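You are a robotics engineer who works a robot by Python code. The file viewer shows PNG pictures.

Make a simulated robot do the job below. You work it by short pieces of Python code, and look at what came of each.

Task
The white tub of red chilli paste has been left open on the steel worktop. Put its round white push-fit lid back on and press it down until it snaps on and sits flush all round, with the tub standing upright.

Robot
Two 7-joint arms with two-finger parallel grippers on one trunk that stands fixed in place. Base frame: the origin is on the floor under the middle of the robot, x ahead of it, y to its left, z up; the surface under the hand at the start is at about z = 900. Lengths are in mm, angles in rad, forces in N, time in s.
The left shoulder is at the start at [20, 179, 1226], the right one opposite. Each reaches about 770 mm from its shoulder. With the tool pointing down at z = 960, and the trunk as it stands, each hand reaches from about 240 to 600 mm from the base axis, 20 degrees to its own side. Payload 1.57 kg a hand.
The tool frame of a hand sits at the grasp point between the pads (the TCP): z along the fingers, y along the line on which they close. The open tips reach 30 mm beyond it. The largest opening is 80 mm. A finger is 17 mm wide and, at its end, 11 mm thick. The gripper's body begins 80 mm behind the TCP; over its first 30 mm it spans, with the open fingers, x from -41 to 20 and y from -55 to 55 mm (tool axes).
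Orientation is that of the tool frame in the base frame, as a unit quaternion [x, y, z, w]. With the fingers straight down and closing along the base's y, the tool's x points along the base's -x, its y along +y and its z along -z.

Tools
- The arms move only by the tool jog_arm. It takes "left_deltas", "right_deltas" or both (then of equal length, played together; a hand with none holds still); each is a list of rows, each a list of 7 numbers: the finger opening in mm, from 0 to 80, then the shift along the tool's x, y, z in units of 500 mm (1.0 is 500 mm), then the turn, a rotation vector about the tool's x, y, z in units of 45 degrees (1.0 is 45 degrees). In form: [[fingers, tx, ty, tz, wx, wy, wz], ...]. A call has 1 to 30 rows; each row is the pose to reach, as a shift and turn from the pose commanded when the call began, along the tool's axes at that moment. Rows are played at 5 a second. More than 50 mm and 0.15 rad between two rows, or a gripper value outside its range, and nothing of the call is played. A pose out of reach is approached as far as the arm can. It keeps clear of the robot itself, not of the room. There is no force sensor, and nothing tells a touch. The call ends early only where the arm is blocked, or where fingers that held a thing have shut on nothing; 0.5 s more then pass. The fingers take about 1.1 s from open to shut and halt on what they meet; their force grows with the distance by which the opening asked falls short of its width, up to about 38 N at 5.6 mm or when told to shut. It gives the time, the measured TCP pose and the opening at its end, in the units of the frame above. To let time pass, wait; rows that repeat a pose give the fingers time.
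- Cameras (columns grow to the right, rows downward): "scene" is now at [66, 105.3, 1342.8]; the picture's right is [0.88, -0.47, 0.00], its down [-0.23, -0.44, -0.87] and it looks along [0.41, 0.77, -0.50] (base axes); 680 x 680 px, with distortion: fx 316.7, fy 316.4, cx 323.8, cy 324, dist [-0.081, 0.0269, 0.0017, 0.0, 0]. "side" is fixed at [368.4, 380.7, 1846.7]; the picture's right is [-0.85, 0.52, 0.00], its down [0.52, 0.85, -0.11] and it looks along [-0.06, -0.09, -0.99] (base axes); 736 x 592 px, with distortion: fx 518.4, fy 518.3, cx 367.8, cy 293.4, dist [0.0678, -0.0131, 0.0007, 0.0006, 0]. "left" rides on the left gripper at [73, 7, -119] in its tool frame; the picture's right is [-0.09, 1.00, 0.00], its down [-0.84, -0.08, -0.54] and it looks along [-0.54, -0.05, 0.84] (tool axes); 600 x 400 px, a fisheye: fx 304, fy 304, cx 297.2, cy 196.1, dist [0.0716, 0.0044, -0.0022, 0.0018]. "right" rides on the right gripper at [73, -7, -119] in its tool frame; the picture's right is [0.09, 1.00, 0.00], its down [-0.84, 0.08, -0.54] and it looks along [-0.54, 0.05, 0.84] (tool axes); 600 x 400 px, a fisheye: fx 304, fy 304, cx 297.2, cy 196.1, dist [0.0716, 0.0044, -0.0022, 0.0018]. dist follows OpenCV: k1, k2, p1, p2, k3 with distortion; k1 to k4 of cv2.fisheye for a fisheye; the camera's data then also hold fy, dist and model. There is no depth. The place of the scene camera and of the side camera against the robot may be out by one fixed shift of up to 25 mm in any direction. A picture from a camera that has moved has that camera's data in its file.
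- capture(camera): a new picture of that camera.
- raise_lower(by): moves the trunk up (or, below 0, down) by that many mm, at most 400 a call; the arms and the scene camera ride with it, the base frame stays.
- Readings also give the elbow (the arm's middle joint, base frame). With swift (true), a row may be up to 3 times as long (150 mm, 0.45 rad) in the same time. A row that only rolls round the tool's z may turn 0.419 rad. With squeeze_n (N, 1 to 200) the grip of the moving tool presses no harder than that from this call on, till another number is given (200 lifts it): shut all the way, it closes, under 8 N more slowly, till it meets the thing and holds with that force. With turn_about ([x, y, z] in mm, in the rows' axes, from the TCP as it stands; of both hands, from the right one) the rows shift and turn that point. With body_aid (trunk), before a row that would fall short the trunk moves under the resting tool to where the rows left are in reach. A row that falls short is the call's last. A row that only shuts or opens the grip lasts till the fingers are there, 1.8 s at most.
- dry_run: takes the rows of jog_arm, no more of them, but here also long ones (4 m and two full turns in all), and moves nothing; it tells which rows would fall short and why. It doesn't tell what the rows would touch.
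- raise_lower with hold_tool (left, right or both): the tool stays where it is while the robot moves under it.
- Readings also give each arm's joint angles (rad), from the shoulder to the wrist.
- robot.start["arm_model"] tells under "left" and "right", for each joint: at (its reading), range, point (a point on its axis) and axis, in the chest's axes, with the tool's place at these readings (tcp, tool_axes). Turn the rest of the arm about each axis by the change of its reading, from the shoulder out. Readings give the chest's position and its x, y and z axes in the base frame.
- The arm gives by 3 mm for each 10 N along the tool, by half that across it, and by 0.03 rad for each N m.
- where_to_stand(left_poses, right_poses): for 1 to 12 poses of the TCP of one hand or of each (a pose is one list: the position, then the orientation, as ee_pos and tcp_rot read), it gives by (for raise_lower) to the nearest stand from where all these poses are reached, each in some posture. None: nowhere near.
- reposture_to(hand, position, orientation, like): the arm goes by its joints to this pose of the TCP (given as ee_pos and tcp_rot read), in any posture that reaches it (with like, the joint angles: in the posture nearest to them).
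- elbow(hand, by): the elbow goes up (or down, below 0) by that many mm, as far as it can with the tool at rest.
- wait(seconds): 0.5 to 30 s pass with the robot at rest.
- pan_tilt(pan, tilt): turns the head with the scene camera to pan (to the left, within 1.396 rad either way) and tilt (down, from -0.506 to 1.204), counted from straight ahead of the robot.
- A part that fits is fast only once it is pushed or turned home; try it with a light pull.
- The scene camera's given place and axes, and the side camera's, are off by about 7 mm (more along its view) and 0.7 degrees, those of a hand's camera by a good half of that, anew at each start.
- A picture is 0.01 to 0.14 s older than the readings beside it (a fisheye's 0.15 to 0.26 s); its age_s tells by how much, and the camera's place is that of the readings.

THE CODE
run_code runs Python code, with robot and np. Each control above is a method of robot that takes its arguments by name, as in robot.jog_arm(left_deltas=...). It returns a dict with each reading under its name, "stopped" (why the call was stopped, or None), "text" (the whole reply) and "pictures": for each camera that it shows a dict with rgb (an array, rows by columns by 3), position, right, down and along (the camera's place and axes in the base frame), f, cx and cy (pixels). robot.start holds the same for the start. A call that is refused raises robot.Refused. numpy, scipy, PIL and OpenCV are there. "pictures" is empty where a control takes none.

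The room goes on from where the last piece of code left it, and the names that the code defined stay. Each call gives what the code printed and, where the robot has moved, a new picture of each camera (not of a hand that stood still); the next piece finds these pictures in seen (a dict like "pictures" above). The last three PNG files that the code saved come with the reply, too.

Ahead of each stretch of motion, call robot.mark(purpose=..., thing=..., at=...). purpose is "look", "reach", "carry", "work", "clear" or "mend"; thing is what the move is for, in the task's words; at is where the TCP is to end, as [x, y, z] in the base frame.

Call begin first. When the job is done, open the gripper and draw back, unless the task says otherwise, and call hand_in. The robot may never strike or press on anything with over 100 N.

Request:
begin()

```text
The code runs in /workdir/runs/start0.
time: 0.0
left_ee_pos: [348.8, 404.3, 1201.2]
left_tcp_rot: [-0.001, 1.0, 0.001, 0.0]
left_finger_gap: 80.1
left_joint angles: [-0.262, 2.075, 0.426, 1.552, 2.058, -1.693, 0.187]
left_elbow: [82.7, 426.8, 1367.3]
right_ee_pos: [276.2, 25.3, 1243.6]
right_tcp_rot: [-0.001, 1.0, 0.0, 0.0]
right_finger_gap: 79.8
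right_joint angles: [2.056, 0.269, -1.295, 1.77, -1.011, 1.838, -1.497]
right_elbow: [269.3, -229.7, 1367.3]
trunk travel left (down, up): [-279.0, 291.0]
chest position: [-0.4, -0.7, 1225.7]
chest axes: [[1.0, 0.0004, 0.0], [-0.0004, 1.0, 0.0], [0.0, 0.0, 1.0]]
head pan, tilt: [1.082, 0.52]
at 0 s; pictures: scene, right, left, side
```

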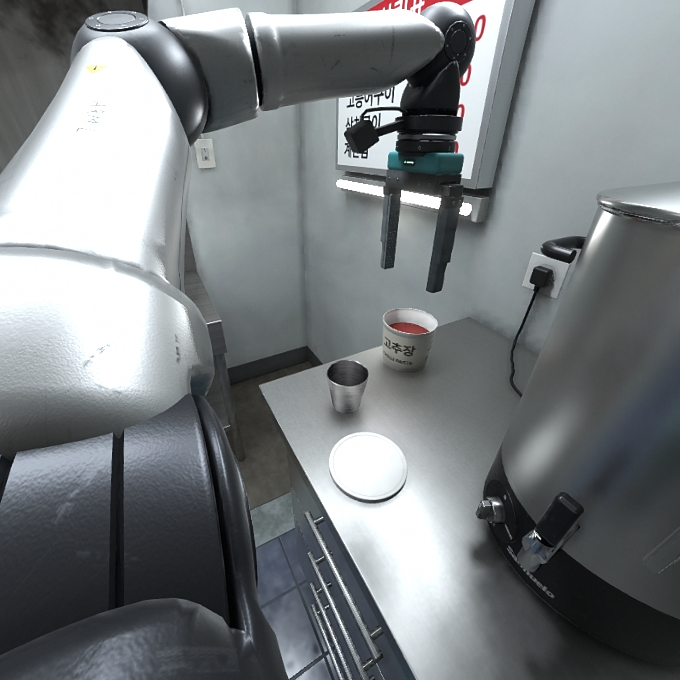

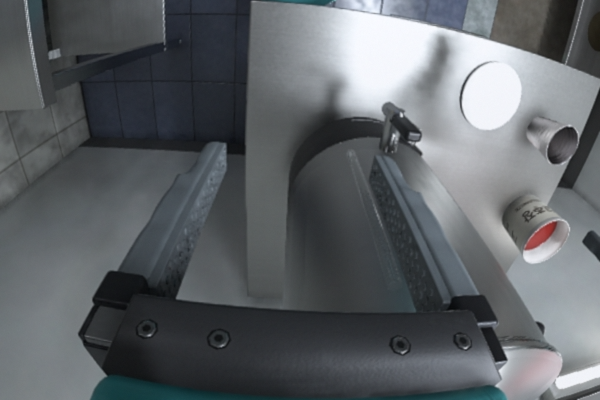

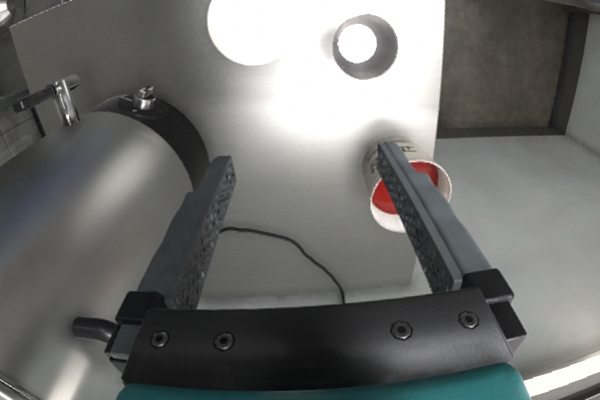

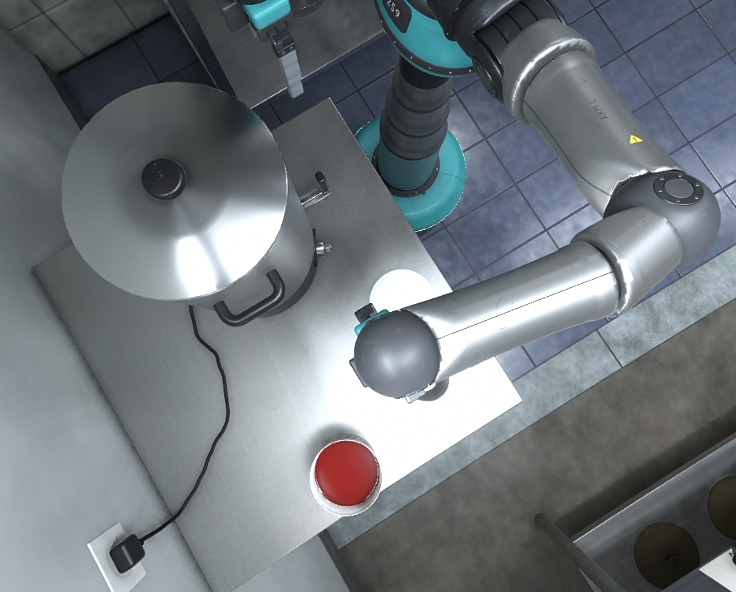

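```python
import numpy as np, cv2
from PIL import Image
s=robot.start
print(s.keys())
for k,v in s['pictures'].items():
    print(k,{a:(b if a!='rgb' else b.shape) for a,b in v.items()})
print(s['arm_model'])
def crop(p,box,sc,name):
    im=Image.fromarray(p['rgb']).crop(box)
    im=im.resize((im.width*sc,im.height*sc),Image.BICUBIC); im.save(name)
P=s['pictures']
crop(P['scene'],(300,280,480,520),5,'a.png')
crop(P['side'],(280,240,480,540),4,'b.png')
crop(P['right'],(440,40,600,280),5,'c.png')
```

```text
dict_keys(['stopped', 'text', 'time', 'left_ee_pos', 'left_tcp_rot', 'left_finger_gap', 'left_joint angles', 'left_elbow', 'right_ee_pos', 'right_tcp_rot', 'right_finger_gap', 'right_joint angles', 'right_elbow', 'trunk travel left (down, up)', 'chest position', 'chest axes', 'head pan, tilt', 'pictures', 'arm_model'])
scene {'position': array([  66. ,  105.3, 1342.8]), 'right': array([ 0.8831, -0.4693,  0.    ]), 'down': array([-0.2335, -0.4394, -0.8674]), 'along': array([ 0.407 ,  0.766 , -0.4976]), 'f': 316.7, 'cx': 323.8, 'cy': 324.0, 'fy': 316.4, 'dist': array([-0.081 ,  0.0269,  0.0017,  0.    ,  0.    ]), 'model': 'radial', 'age_s': 0.053, 'rgb': (680, 680, 3)}
right {'position': array([ 202.3,   20.7, 1361.8]), 'right': array([-9.330e-02,  9.956e-01,  7.000e-04]), 'down': array([0.8378, 0.0781, 0.5403]), 'along': array([ 0.5378,  0.0511, -0.8415]), 'f': 304.0, 'cx': 297.2, 'cy': 196.1, 'fy': 304.0, 'dist': array([ 0.0716,  0.0044, -0.0022,  0.0018]), 'model': 'fisheye', 'age_s': 0.257, 'rgb': (400, 600, 3)}
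left {'position': array([ 275.9,  411.7, 1319.9]), 'right': array([ 9.01e-02,  9.96e-01, -5.00e-04]), 'down': array([ 0.8366, -0.0754,  0.5426]), 'along': array([ 0.5404, -0.0493, -0.8401]), 'f': 304.0, 'cx': 297.2, 'cy': 196.1, 'fy': 304.0, 'dist': array([ 0.0716,  0.0044, -0.0022,  0.0018]), 'model': 'fisheye', 'age_s': 0.199, 'rgb': (400, 600, 3)}
side {'position': array([ 368.4,  380.7, 1846.7]), 'right': array([-0.8536,  0.5208,  0.    ]), 'down': array([ 0.5179,  0.8489, -0.1057]), 'along': array([-0.0551, -0.0903, -0.9944]), 'f': 518.4, 'cx': 367.8, 'cy': 293.4, 'fy': 518.3, 'dist': array([ 0.0678, -0.0131,  0.0007,  0.0006,  0.    ]), 'model': 'radial', 'age_s': 0.022, 'rgb': (592, 736, 3)}
{'left': {'at': [-0.26267, 2.07502, 0.42656, 1.5516, 2.05739, -1.69332, 0.18658], 'range': [[-1.15192, 2.96706], [-0.40143, 2.56563], [-2.56563, 2.56563], [0.03491, 2.51327], [-2.86234, 2.86234], [-2.00713, 2.00713], [-3.00197, 3.00197]], 'point': [[20.0, 113.2, 0.0], [20.0, 179.2, 0.0], [31.0, 255.7, 40.8], [84.1, 428.5, 139.1], [171.0, 437.7, 162.7], [349.3, 404.2, 185.1], [349.3, 404.2, 130.1]], 'axis': [[0.0, -1.0, 0.0], [0.9657, 0.0, -0.2596], [-0.1254, -0.8756, -0.4665], [0.1926, 0.4398, -0.8772], [-0.9754, 0.1831, -0.1224], [-0.1845, -0.9828, -0.0001], [-0.0002, -0.0001, 1.0]], 'slides': [False, False, False, False, False, False, False], 'tcp': [349.3, 404.2, -24.9], 'tool_axes': [[-1.0, -0.001, -0.0002], [-0.001, 1.0, 0.0001], [0.0002, 0.0001, -1.0]]}, 'right': {'at': [2.05687, 0.26896, -1.29521, 1.76924, -1.01002, 1.83783, -1.49784], 'range': [[-1.15192, 2.96706], [-0.40143, 2.56563], [-2.56563, 2.56563], [0.03491, 2.51327], [-2.86234, 2.86234], [-2.00713, 2.00713], [-3.00197, 3.00197]], 'point': [[20.0, -113.2, 0.0], [20.0, -179.2, 0.0], [94.5, -202.4, 39.3], [271.0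, -230.3, 141.3], [289.1, -149.8, 178.6], [276.2, 26.0, 226.9], [276.1, 26.0, 171.9]], 'axis': [[0.0, -1.0, 0.0], [0.4671, 0.0, -0.8842], [0.8524, -0.2657, 0.4503], [-0.5134, -0.2624, 0.8171], [-0.071, 0.9618, 0.2642], [-0.9973, -0.0738, 0.0006], [-0.0006, 0.0003, -1.0]], 'slides': [False, False, False, False, False, False, False], 'tcp': [276.0, 26.1, 16.9], 'tool_axes': [[-1.0, -0.0009, 0.0006], [-0.0009, 1.0, 0.0003], [-0.0006, 0.0003, -1.0]]}}
at 0 s; pictures: a.png, b.png, c.png
```

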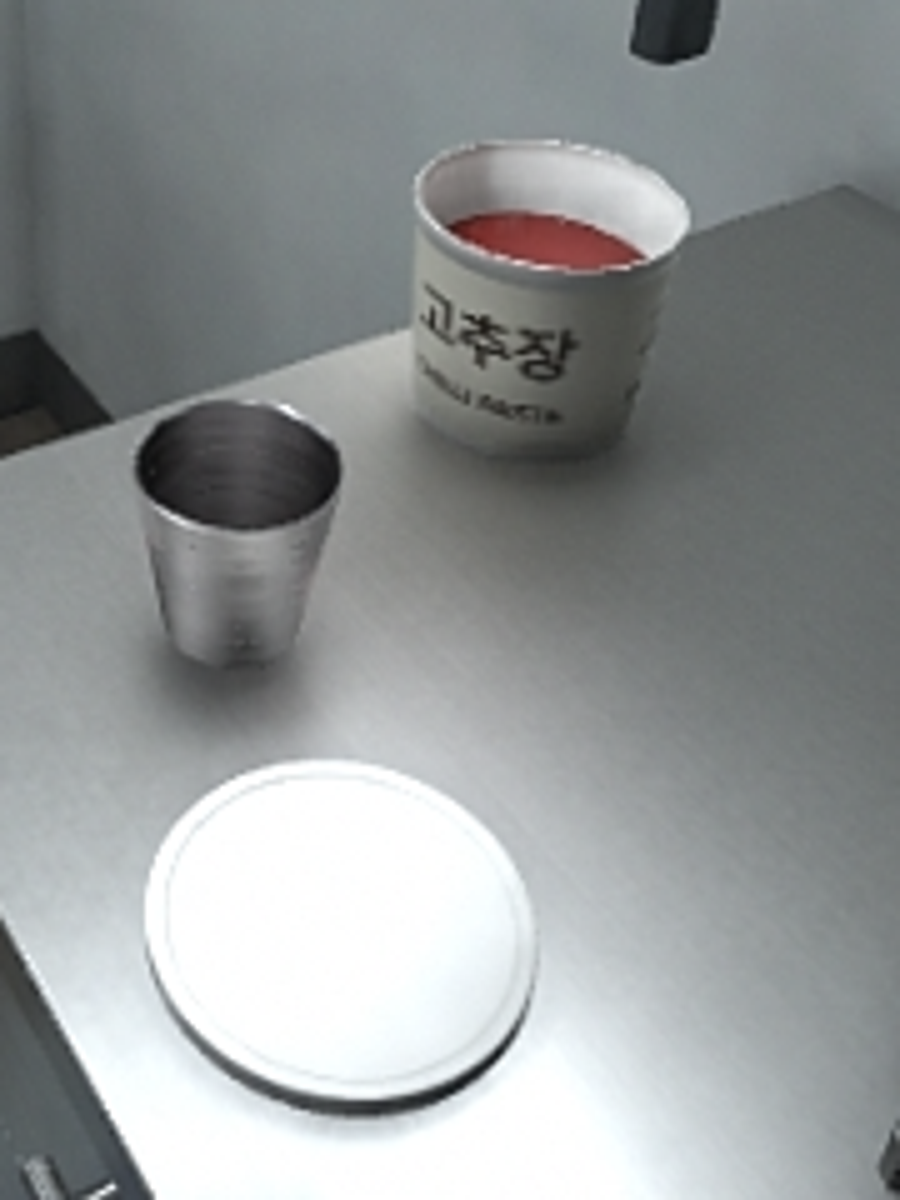

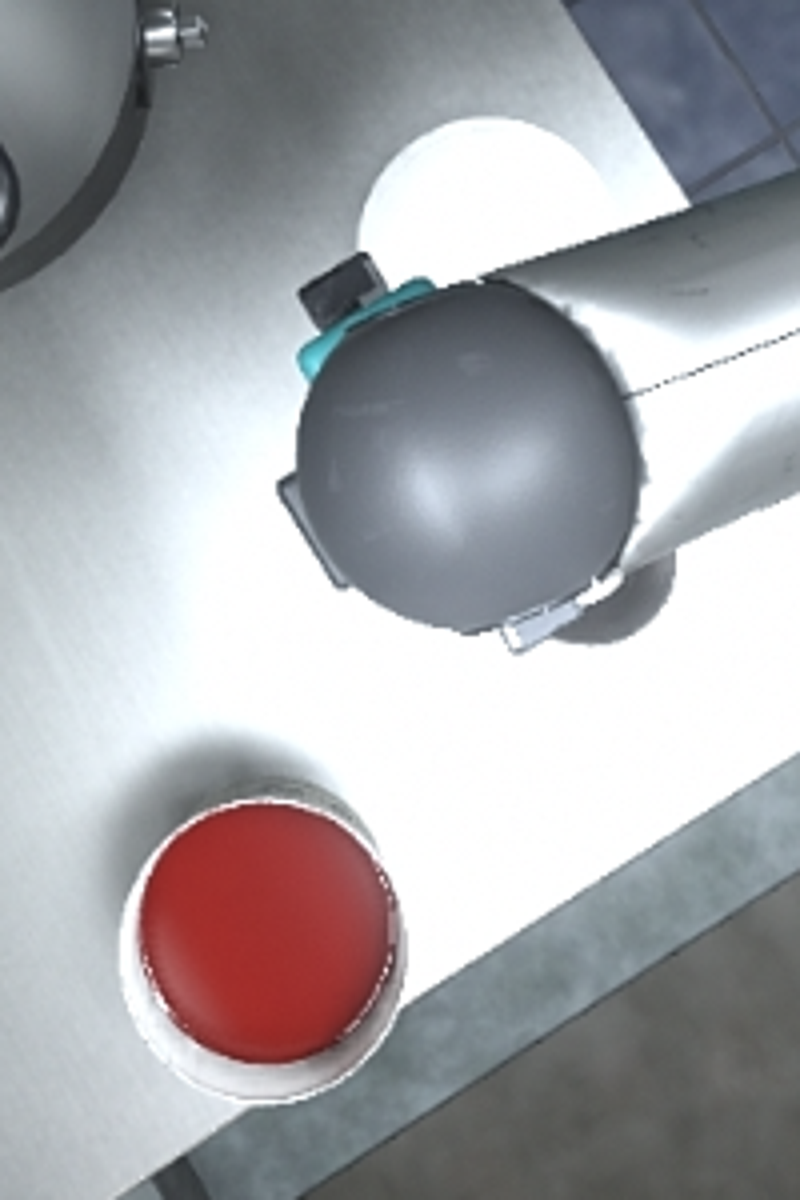

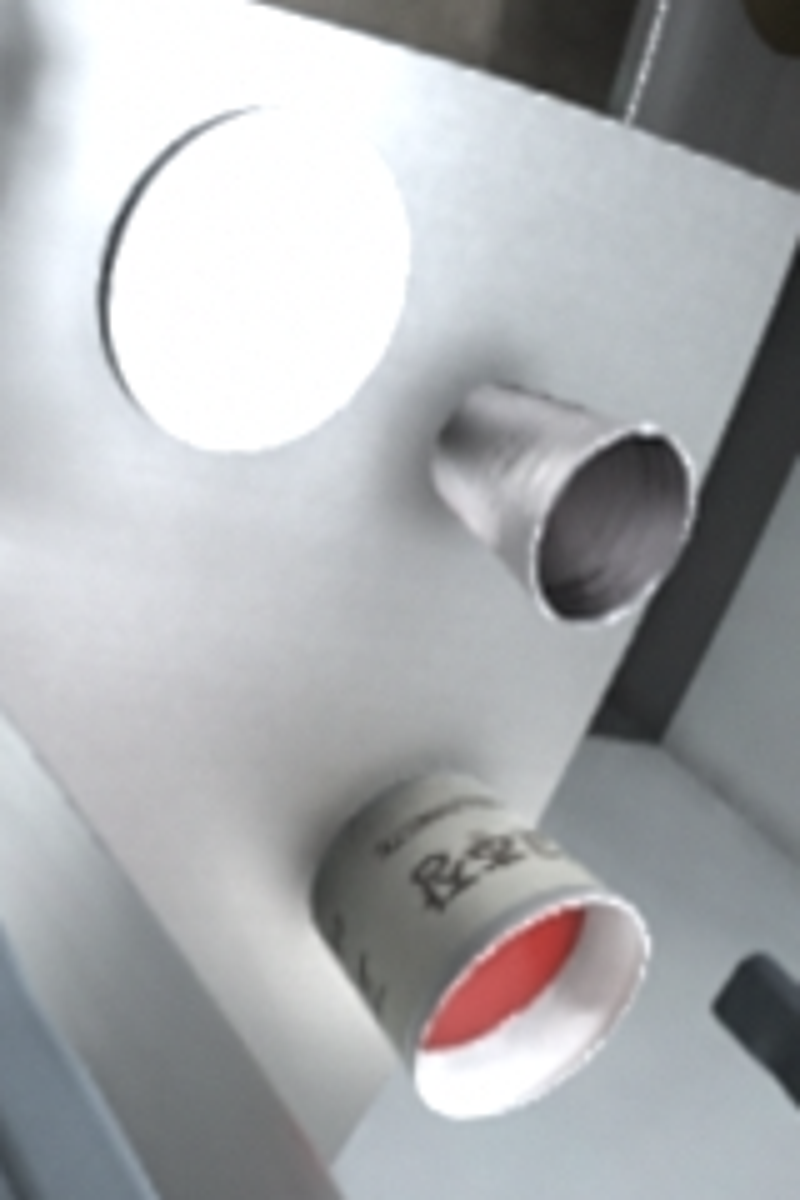

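```python
from scipy.spatial.transform import Rotation as Rot
from scipy.optimize import least_squares
def Kof(p): return np.array([[p['f'],0,p['cx']],[0,p['fy'],p['cy']],[0,0,1.]])
def Rof(p): return np.stack([p['right'],p['down'],p['along']],1)
def rays(p,uv):
    uv=np.asarray(uv,float).reshape(-1,1,2)
    if p['model']=='fisheye': n=cv2.fisheye.undistortPoints(uv,Kof(p),np.asarray(p['dist'],float))
    else: n=cv2.undistortPointsIter(uv,Kof(p),np.asarray(p['dist'],float),None,None,(3,100,1e-9))
    n=n.reshape(-1,2); d=np.c_[n,np.ones(len(n))]@Rof(p).T
    return d/np.linalg.norm(d,axis=1,keepdims=True)
def proj(p,X):
    X=np.asarray(X,float).reshape(-1,3); c=(X-p['position'])@Rof(p)
    if p['model']=='fisheye':
        r=np.hypot(c[:,0],c[:,1]); th=np.arctan2(r,c[:,2]); k=p['dist']
        td=th*(1+k[0]*th**2+k[1]*th**4+k[2]*th**6+k[3]*th**8)
        return np.c_[p['f']*td*c[:,0]/np.maximum(r,1e-9)+p['cx'],p['fy']*td*c[:,1]/np.maximum(r,1e-9)+p['cy']]
    return cv2.projectPoints(c.reshape(-1,1,3),np.zeros(3),np.zeros(3),Kof(p),np.asarray(p['dist'],float))[0].reshape(-1,2)
def onz(p,uv,z):
    d=rays(p,uv); t=(z-p['position'][2])/d[:,2]; return p['position']+d*t[:,None]
def tri(obs):
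    A=np.zeros((3,3));b=np.zeros(3)
    L=[]
    for p,uv in obs:
        d=rays(p,uv)[0]; M=np.eye(3)-np.outer(d,d); A+=M; b+=M@p['position']; L.append((M,p['position']))
    X=np.linalg.solve(A,b); return X,[np.linalg.norm(M@(X-o)) for M,o in L]
def circ(X):
    A=np.c_[2*X[:,0],2*X[:,1],np.ones(len(X))]; w=np.linalg.lstsq(A,(X[:,:2]**2).sum(1),rcond=None)[0]
    r=np.sqrt(w[2]+w[0]**2+w[1]**2); return w[:2],r,np.std(np.linalg.norm(X[:,:2]-w[:2],axis=1))
np.set_printoptions(precision=2,suppress=True)
def un(pts,box,sc): return (np.array(pts,float)+0.5)/sc-0.5+np.array(box[:2])
lid_s=un([(145,915),(180,822),(250,772),(320,759),(400,775),(480,830),(528,900),(537,960),(515,1030),(450,1083),(370,1101),(280,1082),(200,1025),(160,965)],(300,280),5)
lid_r=un([(110,310),(125,230),(170,160),(240,112),(400,200),(411,260),(390,340),(330,420),(245,453),(170,432),(125,380)],(440,40),5)
tub_s=un([(415,190),(440,158),(520,140),(600,149),(660,180),(691,220),(665,260),(590,276),(510,263),(440,230)],(300,280),5)
tub_r=un([(414,1075),(430,1015),(490,945),(560,902),(610,894),(645,915),(651,955),(620,1020),(550,1090),(470,1119),(430,1108)],(440,40),5)
tub_d=un([(120,960),(145,870),(200,815),(265,798),(340,822),(395,890),(407,950),(385,1030),(330,1085),(260,1103),(180,1075),(135,1020)],(280,240),4)
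for z in (890,900,910,920):
    print(z,circ(onz(P['scene'],lid_s,z)),circ(onz(P['right'],lid_r,z)))
for z in (970,980,990,1000,1010):
    print(z,circ(onz(P['scene'],tub_s,z)),circ(onz(P['right'],tub_r,z)),circ(onz(P['side'],tub_d,z)))
print('corner',tri([(P['scene'],(259,385)),(P['side'],(521.5,401.5))]))
print('corner2',tri([(P['right'],(252,1)),(P['side'],(330.5,97))]))
print(onz(P['scene'],[(259,385),(300,461),(330,520),(420,678),(470,317)],900))
print(onz(P['side'],[(521.5,401.5),(330.5,97),(420,240),(33,268),(320,533)],900))
print(onz(P['right'],[(252,1),(490,40),(599,78)],900))
crop(P['left'],(190,0,470,250),4,'a.png')
```

```text
890 (array([285.71, 364.64]), np.float64(63.871592916706064), np.float64(0.9880535504402865)) (array([270.38, 365.58]), np.float64(62.0029475942108), np.float64(0.5646507713198333))
900 (array([280.85, 358.91]), np.float64(62.46100120034788), np.float64(0.9662325798033077)) (array([268.94, 358.27]), np.float64(60.68876896779925), np.float64(0.5526827600584038))
910 (array([276.  , 353.18]), np.float64(61.050409483990755), np.float64(0.9444116091663255)) (array([267.5 , 350.96]), np.float64(59.374590341389286), np.float64(0.5407147487969731))
920 (array([271.15, 347.46]), np.float64(59.63981776763354), np.float64(0.9225906385293327)) (array([266.05, 343.65]), np.float64(58.06041171497752), np.float64(0.5287467375355668))
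970 (array([565.63, 597.93]), np.float64(66.50868534676121), np.float64(1.2287952233449755)) (array([519.06, 585.21]), np.float64(62.5839785808518), np.float64(0.5770501759236661)) (array([506.97, 538.25]), np.float64(58.51563783075435), np.float64(0.39475877861742753))
980 (array([552.23, 584.72]), np.float64(64.72465408745497), np.float64(1.195833978083498)) (array([510.98, 570.8 ]), np.float64(60.98663354305741), np.float64(0.5623219937918618)) (array([505.39, 536.45]), np.float64(57.84818445067995), np.float64(0.3902559979784606))
990 (array([538.83, 571.5 ]), np.float64(62.940622828156755), np.float64(1.162872732822053)) (array([502.89, 556.39]), np.float64(59.38928850526341), np.float64(0.5475938116600791)) (array([503.81, 534.66]), np.float64(57.18073107061205), np.float64(0.38575321733949847))
1000 (array([525.43, 558.29]), np.float64(61.156591568855845), np.float64(1.1299114875605352)) (array([494.81, 541.98]), np.float64(57.791943467462275), np.float64(0.532865629528302)) (array([502.23, 532.86]), np.float64(56.513277690542125), np.float64(0.38125043670052117))
1010 (array([512.02, 545.07]), np.float64(59.37256030955689), np.float64(1.0969502422990445)) (array([486.72, 527.57]), np.float64(56.194598429666875), np.float64(0.5181374473965227)) (array([500.65, 531.06]), np.float64(55.84582431046854), np.float64(0.3767476560615627))
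corner (array([183.63, 599.99, 917.2 ]), [np.float64(3.1863162077817617), np.float64(3.1863162077817524)])
corner2 (array([187.26, -39.01, 945.85]), [np.float64(3.4181594178263097), np.float64(3.4181594178263115)])
[[185.77 622.45 900.  ]
 [185.68 412.45 900.  ]
 [182.69 306.85 900.  ]
 [186.57 132.82 900.  ]
 [832.42 620.38 900.  ]]
[[183.18 602.45 900.  ]
 [181.28 -61.93 900.  ]
 [181.45 260.1  900.  ]
 [807.08 -59.17 900.  ]
 [603.13 606.79 900.  ]]
[[182.17 -43.96 900.  ]
 [180.16 322.26 900.  ]
 [176.92 597.85 900.  ]]
at 0 s; pictures: a.png
```

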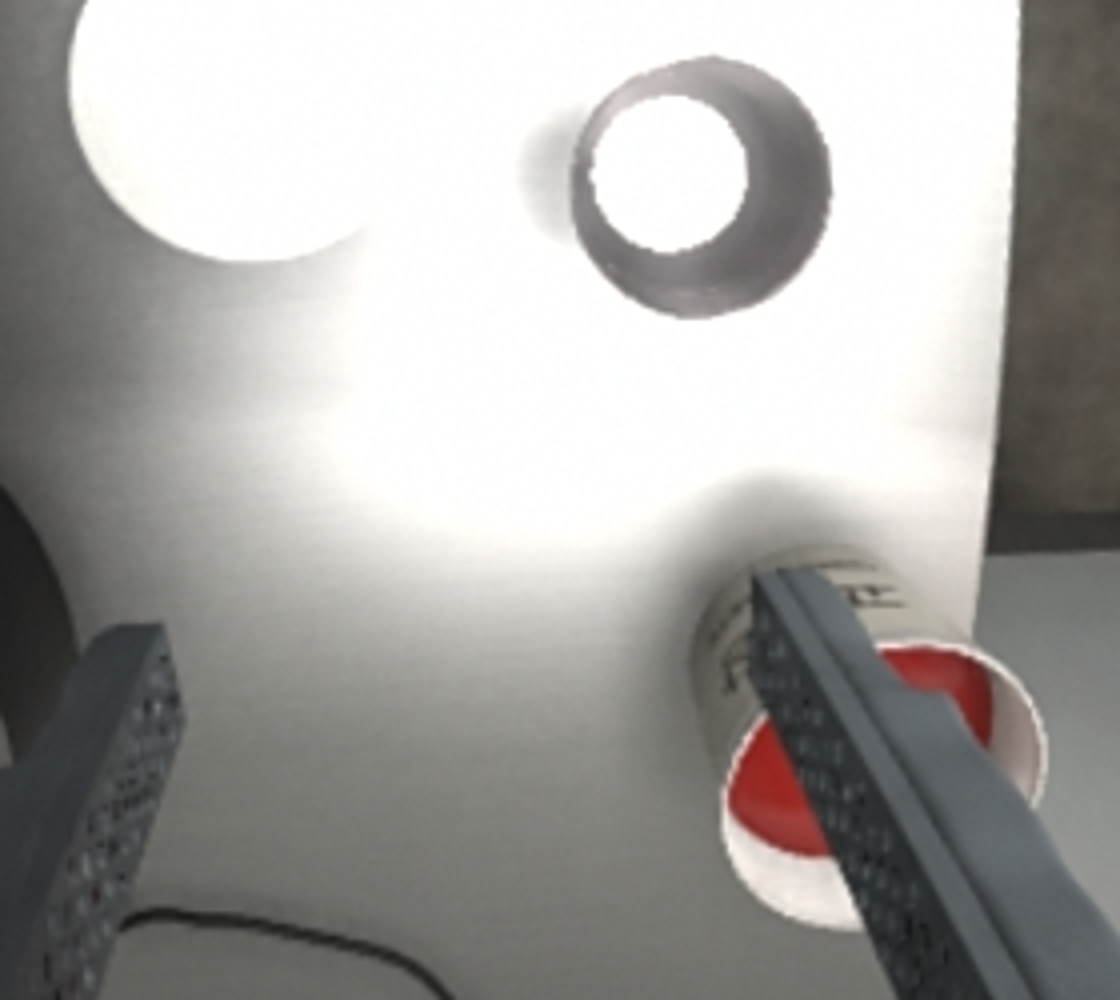

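```python
lid_l=un([(86,2),(69,70),(80,140),(120,205),(180,247),(255,262),(320,250),(360,228)],(190,0),4)
tub_l=un([(880,645),(930,640),(985,655),(1030,697),(1047,750),(1035,803),(850,931),(790,914),(740,870),(721,810),(735,750),(765,712)],(190,0),4)
cup_l=un([(570,185),(595,115),(650,70),(715,55),(790,90),(831,170),(810,260),(750,308),(690,319),(615,285)],(190,0),4)
cup_s=un([(135,465),(165,418),(240,398),(305,415),(343,465),(315,515),(245,533),(170,515)],(300,280),5)
cup_r=un([(531,560),(555,485),(600,440),(650,423),(688,455),(692,520),(655,590),(590,626),(545,608)],(440,40),5)
for z in (890,900,910,920):
    print(z,circ(onz(P['left'],lid_l,z)))
for z in (980,990,1000,1010,1020):
    print(z,circ(onz(P['left'],tub_l,z)))
for z in (970,980,990,1000):
    print(z,circ(onz(P['left'],cup_l,z)),circ(onz(P['right'],cup_r,z)),circ(onz(P['scene'],cup_s,z)))
print(onz(P['left'],[(444.5,1),(439,100),(434,160)],900))
# urn tap
print('tap',tri([(P['scene'],(567,503)),(P['side'],(320,178)),(P['left'],(20,106))]))
print('knob',tri([(P['scene'],(480,513)),(P['side'],(330,247)),(P['left'],(145,90))]))
crop(P['scene'],(220,360,680,680),3,'a.png')
crop(P['side'],(200,0,560,320),3,'b.png')
crop(P['scene'],(320,60,520,320),4,'c.png')
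```

```text
890 (array([272.39, 352.6 ]), np.float64(61.523617334823), np.float64(0.08072179479370116))
900 (array([272.47, 353.98]), np.float64(60.092502718984775), np.float64(0.07884410708043203))
910 (array([272.55, 355.35]), np.float64(58.6613881031493), np.float64(0.07696641936717045))
920 (array([272.63, 356.73]), np.float64(57.23027348731422), np.float64(0.0750887316538769))
980 (array([512.42, 549.6 ]), np.float64(59.50290636431463), np.float64(0.733413647526393))
990 (array([505.46, 545.54]), np.float64(57.75230600055264), np.float64(0.7118363116179754))
1000 (array([498.5 , 541.48]), np.float64(56.00170563678662), np.float64(0.6902589757095764))
1010 (array([491.55, 537.43]), np.float64(54.2511052730285), np.float64(0.6686816398011423))
1020 (array([484.59, 533.37]), np.float64(52.500504909259135), np.float64(0.6471043038927303))
970 (array([312.66, 484.1 ]), np.float64(36.793210145332765), np.float64(0.32129875411431147)) (array([307.8 , 486.62]), np.float64(38.23126704338319), np.float64(0.5556840426869738)) (array([325.24, 498.61]), np.float64(39.647316533674214), np.float64(0.7022056936810708))
980 (array([311.61, 482.03]), np.float64(35.741675131174716), np.float64(0.3121161661144706)) (array([305.1 , 474.72]), np.float64(37.255481769176086), np.float64(0.5415011932054689)) (array([318.29, 488.06]), np.float64(38.58381555369149), np.float64(0.6833697040437023))
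990 (array([310.56, 479.96]), np.float64(34.69014011702028), np.float64(0.3029335781146489)) (array([302.41, 462.83]), np.float64(36.2796964949746), np.float64(0.5273183437239788)) (array([311.33, 477.51]), np.float64(37.520314573711836), np.float64(0.6645337144063431))
1000 (array([309.51, 477.89]), np.float64(33.63860510285724), np.float64(0.2937509901148008)) (array([299.72, 450.94]), np.float64(35.30391122076436), np.float64(0.5131354942424735)) (array([304.38, 466.96]), np.float64(36.45681359372834), np.float64(0.6456977247690139))
[[257.63 608.72 900.  ]
 [397.55 609.35 900.  ]
 [496.81 612.92 900.  ]]
tap (array([ 300.3 ,  134.49, 1092.74]), [np.float64(6.036122050837859), np.float64(7.522099157918453), np.float64(8.84825827079072)])
knob (array([335.29, 200.83, 947.56]), [np.float64(3.0470787013693608), np.float64(6.93716152130686), np.float64(6.695789158601488)])
at 0 s; pictures: a.png, b.png, c.png
```

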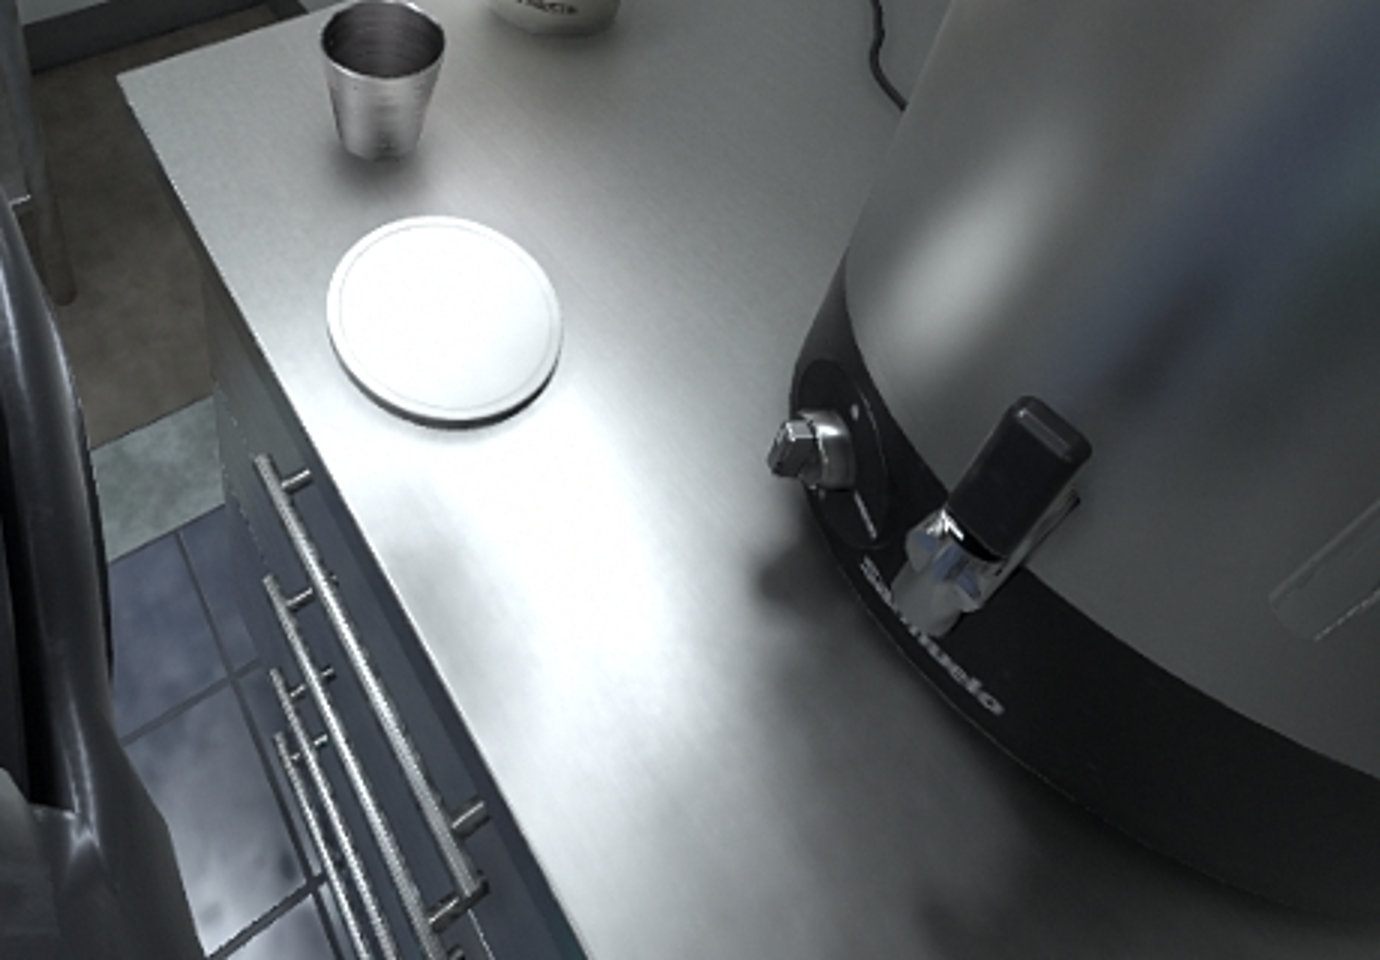

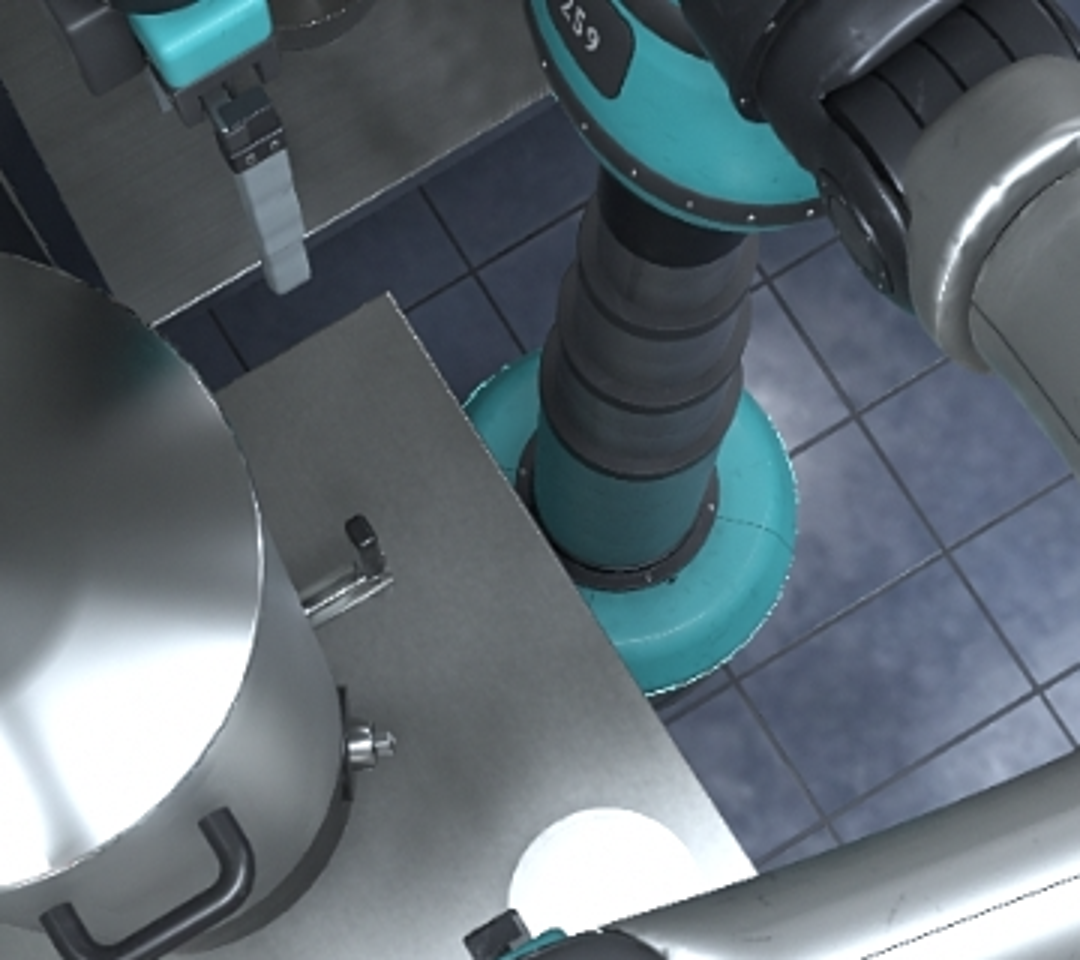

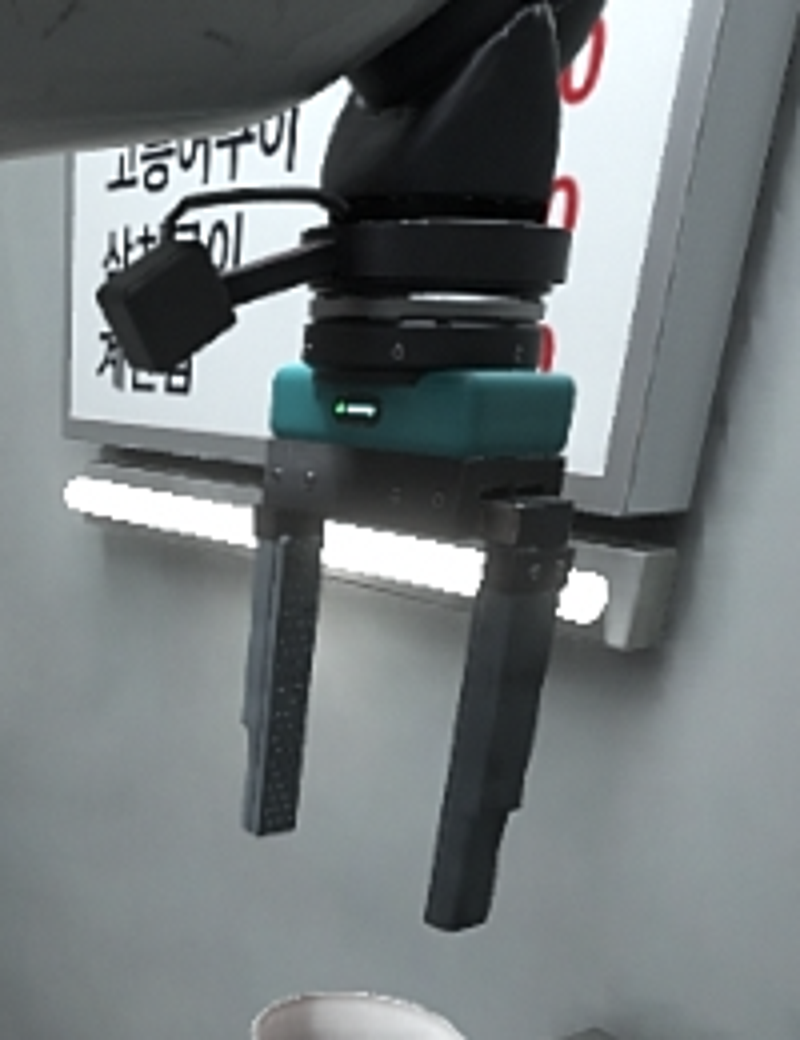

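```python
AM=s['arm_model']['left']
def fk(q,chest=np.array([-0.4,-0.7,1225.7])):
    pts=np.array(AM['point'],float); ax=np.array(AM['axis'],float); tcp=np.array(AM['tcp'],float); T=np.array(AM['tool_axes'],float).T
    for i in range(7):
        R=Rot.from_rotvec(ax[i]/np.linalg.norm(ax[i])*(q[i]-AM['at'][i])).as_matrix(); o=pts[i].copy()
        pts[i+1:]=(pts[i+1:]-o)@R.T+o; ax[i+1:]=ax[i+1:]@R.T; tcp=R@(tcp-o)+o; T=R@T
    return tcp+chest,T,pts+chest
rng_=np.array(AM['range'])
def ik(p,R,q0,chest=np.array([-0.4,-0.7,1225.7]),w=1.0):
    def f(q):
        t,T,_=fk(q,chest); return np.r_[t-p,300*Rot.from_matrix(T@R.T).as_rotvec(),w*(q-q0)]
    r=least_squares(f,np.clip(q0,rng_[:,0]+.02,rng_[:,1]-.02),bounds=(rng_[:,0]+.01,rng_[:,1]-.01))
    return r.x,np.linalg.norm(r.fun[:6])
def Rh(head,pitch,up=+1):
    h=np.radians(head);p=np.radians(pitch)
    z=np.array([np.cos(h)*np.cos(p),np.sin(h)*np.cos(p),-np.sin(p)]); x=up*np.array([-np.sin(h),np.cos(h),0]); return np.stack([x,np.cross(z,x),z],1)
Rdown=np.diag([-1.,1,-1])
def rows_from(p0,R0,way):
    return [[float(g)]+list(map(float,R0.T@(np.asarray(p)-p0)/500))+list(map(float,Rot.from_matrix(R0.T@R).as_rotvec()/(np.pi/4))) for p,R,g in way]
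p0=np.array(s['left_ee_pos']);R0=Rot.from_quat(s['left_tcp_rot']).as_matrix()
for up in (1,-1):
  for hd in (0,-15,-30):
    way=[((350,354,933),Rdown,44),((275,354,933),Rdown,44),((280,354,990),Rdown,44),((90,370,960),Rh(hd,0,up),44),((100,365,905),Rh(hd,0,up),44),((130,360,905),Rh(hd,0,up),44),((130,360,1060),Rh(hd,0,up),44),((300,560,1080),Rh(-15,0,up),44),((420,561,1020),Rh(-15,7,up),44)]
    r=robot.dry_run(left_deltas=rows_from(p0,R0,way)); print(up,hd,r['text'])
print(r.keys())
# urn
for z in (1300,1350,1400): print(z,circ(onz(P['side'],[(62,190),(95,113),(170,83),(250,108),(287,190),(255,265),(180,300),(100,275)],z)))
print(circ(onz(P['side'],[(318,255),(310,285),(292,306),(265,318)],920)))
print('handle',tri([(P['scene'],(545,248)),(P['side'],(228,321)),(P['left'],(78,328))]))
```

```text
1 0 left hand would fall short: row 4, 5, 6, 7, 8 (row 4: joint 4 at its end (1 is at the shoulder); short by 159.0 mm and 1.71 rad; another posture of the arm reaches the last pose; with body_aid the robot looks for a place from which the rows are in reach)
1 -15 left hand would fall short: row 4, 5, 6, 7, 8 (row 4: joint 4 at its end (1 is at the shoulder); short by 159.0 mm and 1.85 rad; another posture of the arm reaches the last pose; with body_aid the robot looks for a place from which the rows are in reach)
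1 -30 left hand would fall short: row 4, 5, 6, 7, 8 (row 4: joint 4 at its end (1 is at the shoulder); short by 158.0 mm and 1.99 rad; another posture of the arm reaches the last pose; with body_aid the robot looks for a place from which the rows are in reach)
-1 0 left hand would fall short: row 4 (row 4: the arm would meet the robot's body; short by 31.0 mm and 0.332 rad; another posture of the arm reaches the last pose; with body_aid the robot looks for a place from which the rows are in reach)
-1 -15 every row is in reach
-1 -30 every row is in reach
dict_keys(['stopped', 'text', 'every row is in reach', 'pictures'])
1300 (array([455.46, 127.74]), np.float64(119.12020789544499), np.float64(0.7715833969923991))
1350 (array([447.49, 150.87]), np.float64(108.22573122675853), np.float64(0.7010160477157968))
1400 (array([439.53, 174.01]), np.float64(97.331254558069), np.float64(0.6304486984390522))
(array([456.99, 129.4 ]), np.float64(116.29690433395437), np.float64(0.12175699436933263))
handle (array([ 453.35,  269.9 , 1241.63]), [np.float64(20.987880347364605), np.float64(36.22038922865748), np.float64(35.795418424114786)])
at 0 s; pictures: scene, side
```

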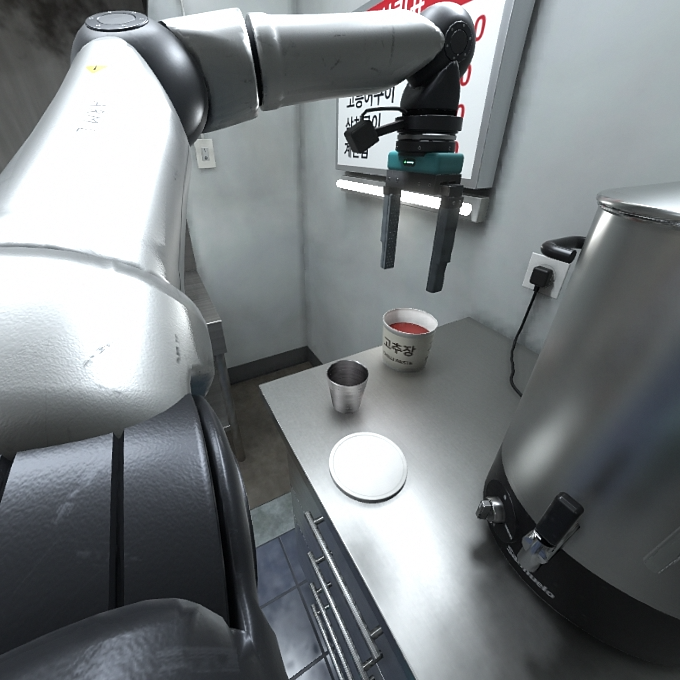

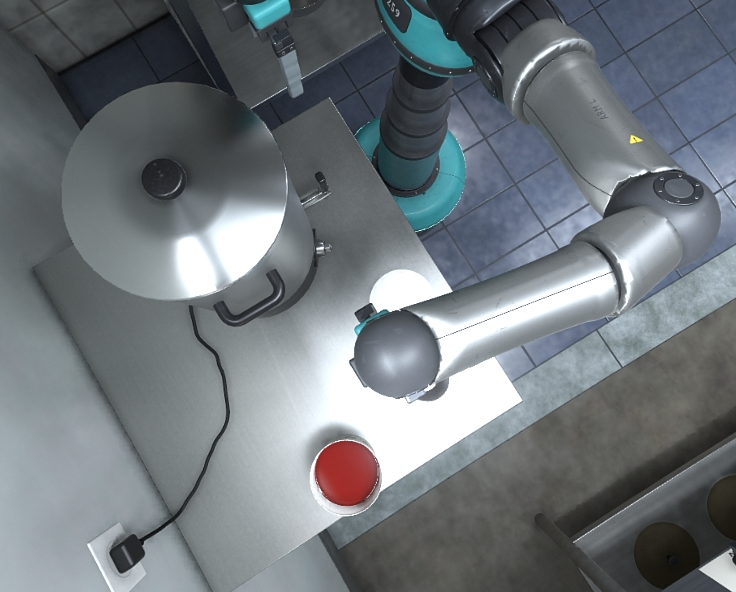

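```python
from scipy.spatial.transform import Slerp
def dens(way,p0,R0,g0,ds=30,da=0.12):
    out=[];pp,Rp,gp=np.array(p0,float),R0,g0
    for p,R,g in way:
        p=np.array(p,float); rv=Rot.from_matrix(Rp.T@R).as_rotvec()
        n=max(1,int(np.ceil(max(np.linalg.norm(p-pp)/ds,np.linalg.norm(rv)/da))))
        for i in range(1,n+1): out.append((pp+(p-pp)*i/n,Rp@Rot.from_rotvec(rv*i/n).as_matrix(),gp+(g-gp)*i/n))
        pp,Rp,gp=p,R,g
    return out
hd=-15;up=-1
way=[((350,354,933),Rdown,44),((275,354,933),Rdown,44),((280,354,990),Rdown,44),((90,380,960),Rh(hd,0,up),44),((100,380,905),Rh(hd,0,up),44),((130,375,905),Rh(hd,0,up),44),((130,400,1000),Rh(hd,0,up),44),((280,580,1070),Rh(-20,0,up),44),((425,567,1020),Rh(-20,7,up),44),((390,580,1030),Rh(-20,7,up),44),((499,540,1070),Rh(-20,90,up),44),((499,540,1025),Rh(-20,90,up),44)]
q=np.array(AM['at'])
for p,R,g in dens(way,p0,R0,80,60,0.25):
    q,e=ik(p,R,q); _,_,pts=fk(q); print(p.round(),q,round(e,1),'el',pts[3].round(),'wr',pts[5].round())
print('bar end',tri([(P['scene'],(307.5,512)),(P['left'],(250,0))]) if False else '')
d=rays(P['scene'],[(323,519),(314,521),(381,631),(372,635)]);o=P['scene']['position']
for x in (185,195,205): print(x,[(o+dd*(x-o[0])/dd[0]).round() for dd in d[[0,2]]])
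print(onz(P['scene'],[(314,521),(372,635)],820))
```

```text
[ 349.  394. 1148.] [-0.29  2.    0.38  1.69  1.99 -1.58  0.26] 0.0 el [  83.  439. 1344.] wr [ 349.  394. 1358.]
[ 349.  384. 1094.] [-0.37  1.96  0.34  1.78  1.91 -1.45  0.33] 0.0 el [  87.  445. 1327.] wr [ 349.  384. 1304.]
[ 350.  374. 1040.] [-0.49  1.94  0.32  1.84  1.84 -1.3   0.38] 0.0 el [  97.  446. 1314.] wr [ 350.  374. 1250.]
[350. 364. 987.] [-0.66  1.97  0.32  1.86  1.79 -1.13  0.44] 0.0 el [ 115.  443. 1305.] wr [ 350.  364. 1197.]
[350. 354. 933.] [-0.87  2.03  0.35  1.85  1.74 -0.95  0.5 ] 0.0 el [ 142.  435. 1295.] wr [ 350.  354. 1143.]
[312. 354. 933.] [-0.7   1.89  0.22  2.    1.6  -1.02  0.56] 0.0 el [ 104.  453. 1283.] wr [ 313.  354. 1143.]
[275. 354. 933.] [-0.38  1.9  -0.15  2.13  1.56 -0.95  0.61] 0.0 el [  80.  455. 1300.] wr [ 275.  354. 1143.]
[280. 354. 990.] [-0.15  1.99 -0.22  2.16  1.74 -1.04  0.53] 0.0 el [  64.  447. 1333.] wr [ 280.  354. 1200.]
[256. 357. 986.] [ 0.16  2.1  -0.68  2.23  1.9  -0.71  0.39] 0.0 el [  21.  439. 1358.] wr [ 228.  390. 1192.]
[232. 360. 982.] [ 0.45  2.14 -1.1   2.26  2.13 -0.52  0.12] 0.0 el [ -28.  437. 1354.] wr [ 173.  421. 1175.]
[209. 364. 979.] [ 0.83  2.19 -1.54  2.25  2.38 -0.49 -0.21] 0.0 el [ -88.  432. 1325.] wr [ 117.  444. 1150.]
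[185. 367. 975.] [ 1.19  2.31 -1.9   2.2   2.56 -0.57 -0.46] 0.0 el [-147.  412. 1283.] wr [  62.  460. 1118.]
[161. 370. 971.] [ 1.44  2.46 -2.13  2.12  2.69 -0.71 -0.61] 0.0 el [-192.  380. 1238.] wr [  10.  467. 1081.]
[138. 374. 968.] [ 1.57  2.56 -2.28  2.01  2.85 -0.84 -0.75] 7.3 el [-211.  357. 1207.] wr [ -31.  469. 1040.]
[114. 377. 964.] [ 1.77  2.56 -2.36  1.79  2.85 -1.04 -0.66] 55.1 el [-203.  356. 1160.] wr [-38. 496. 998.]
[ 90. 380. 960.] [ 1.98  2.56 -2.4   1.48  2.85 -1.32 -0.58] 103.2 el [-185.  355. 1113.] wr [-57. 533. 955.]
[100. 380. 905.] [ 2.12  2.56 -2.55  1.32  2.85 -1.36 -0.69] 88.1 el [-168.  353. 1084.] wr [-61. 522. 903.]
[130. 375. 905.] [ 2.1   2.56 -2.56  1.48  2.85 -1.18 -0.65] 80.7 el [-171.  353. 1088.] wr [-28. 504. 916.]
[130. 388. 952.] [ 2.01  2.56 -2.42  1.59  2.85 -1.14 -0.54] 82.4 el [-181.  355. 1107.] wr [-23. 516. 959.]
[ 130.  400. 1000.] [ 1.95  2.56 -2.27  1.68  2.85 -1.13 -0.42] 84.5 el [-188.  358. 1124.] wr [ -18.  530. 1005.]
[ 160.  436. 1014.] [ 1.99  2.56 -2.21  1.67  2.85 -1.09 -0.34] 50.3 el [-184.  359. 1117.] wr [  -9.  540. 1019.]
[ 190.  472. 1028.] [ 2.03  2.56 -2.16  1.67  2.85 -1.05 -0.29] 14.1 el [-179.  359. 1110.] wr [  -2.  547. 1030.]
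[ 220.  508. 1042.] [ 2.09  2.46 -2.14  1.58  2.85 -1.06 -0.24] 0.0 el [-157.  380. 1107.] wr [  20.  573. 1042.]
[ 250.  544. 1056.] [ 2.18  2.31 -2.15  1.39  2.85 -1.11 -0.19] 0.0 el [-118.  410. 1111.] wr [  51.  612. 1056.]
[ 280.  580. 1070.] [ 2.31  2.14 -2.22  1.14  2.85 -1.21 -0.16] 0.0 el [ -71.  435. 1119.] wr [  83.  652. 1070.]
[ 328.  576. 1053.] [ 2.47  2.06 -2.42  1.08  2.85 -1.12 -0.18] 0.0 el [ -38.  445. 1119.] wr [ 131.  647. 1062.]
[ 377.  571. 1037.] [ 2.9   2.12 -2.56  0.98  2.48 -1.14 -0.03] 0.0 el [  10.  436. 1086.] wr [ 180.  643. 1054.]
[ 425.  567. 1020.] [ 2.96  2.18 -2.56  1.11  2.29 -1.02  0.1 ] 29.1 el [  15.  426. 1070.] wr [ 206.  617. 1056.]
[ 390.  580. 1030.] [ 2.96  2.12 -2.56  0.97  2.37 -1.13  0.02] 9.4 el [  17.  435. 1085.] wr [ 187.  643. 1059.]
[ 408.  573. 1037.] [ 2.96  2.05 -2.56  1.1   2.09 -1.09  0.31] 10.4 el [  21.  445. 1104.] wr [ 215.  632. 1114.]
[ 426.  567. 1043.] [ 2.96  1.97 -2.56  1.24  1.82 -1.13  0.61] 25.2 el [  24.  453. 1123.] wr [ 240.  610. 1165.]
[ 444.  560. 1050.] [ 2.22  1.38 -2.52  0.98  2.49 -0.95  0.48] 0.0 el [  91.  461. 1251.] wr [ 314.  608. 1207.]
[ 463.  553. 1057.] [ 2.11  1.14 -2.56  0.79  2.48 -1.1   0.59] 0.0 el [ 149.  436. 1276.] wr [ 371.  587. 1243.]
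[ 481.  547. 1063.] [ 1.78  0.81 -2.5   0.2   2.57 -1.44  0.53] 3.6 el [ 233.  377. 1247.] wr [ 430.  561. 1267.]
[ 499.  540. 1070.] [ 1.78  0.7  -2.49  0.2   2.36 -1.52  0.65] 32.8 el [ 252.  354. 1252.] wr [ 467.  516. 1277.]
[ 499.  540. 1025.] [ 1.69  0.71 -2.48  0.2   2.4  -1.45  0.65] 30.9 el [ 253.  355. 1230.] wr [ 469.  517. 1234.]
bar end 
185 [array([185., 332., 859.]), array([185., 186., 853.])]
195 [array([195., 351., 818.]), array([195., 192., 812.])]
205 [array([205., 370., 777.]), array([205., 199., 771.])]
[[180.21 353.95 820.  ]
 [180.96 193.43 820.  ]]
at 0 s; pictures: none, as the robot has not moved
```

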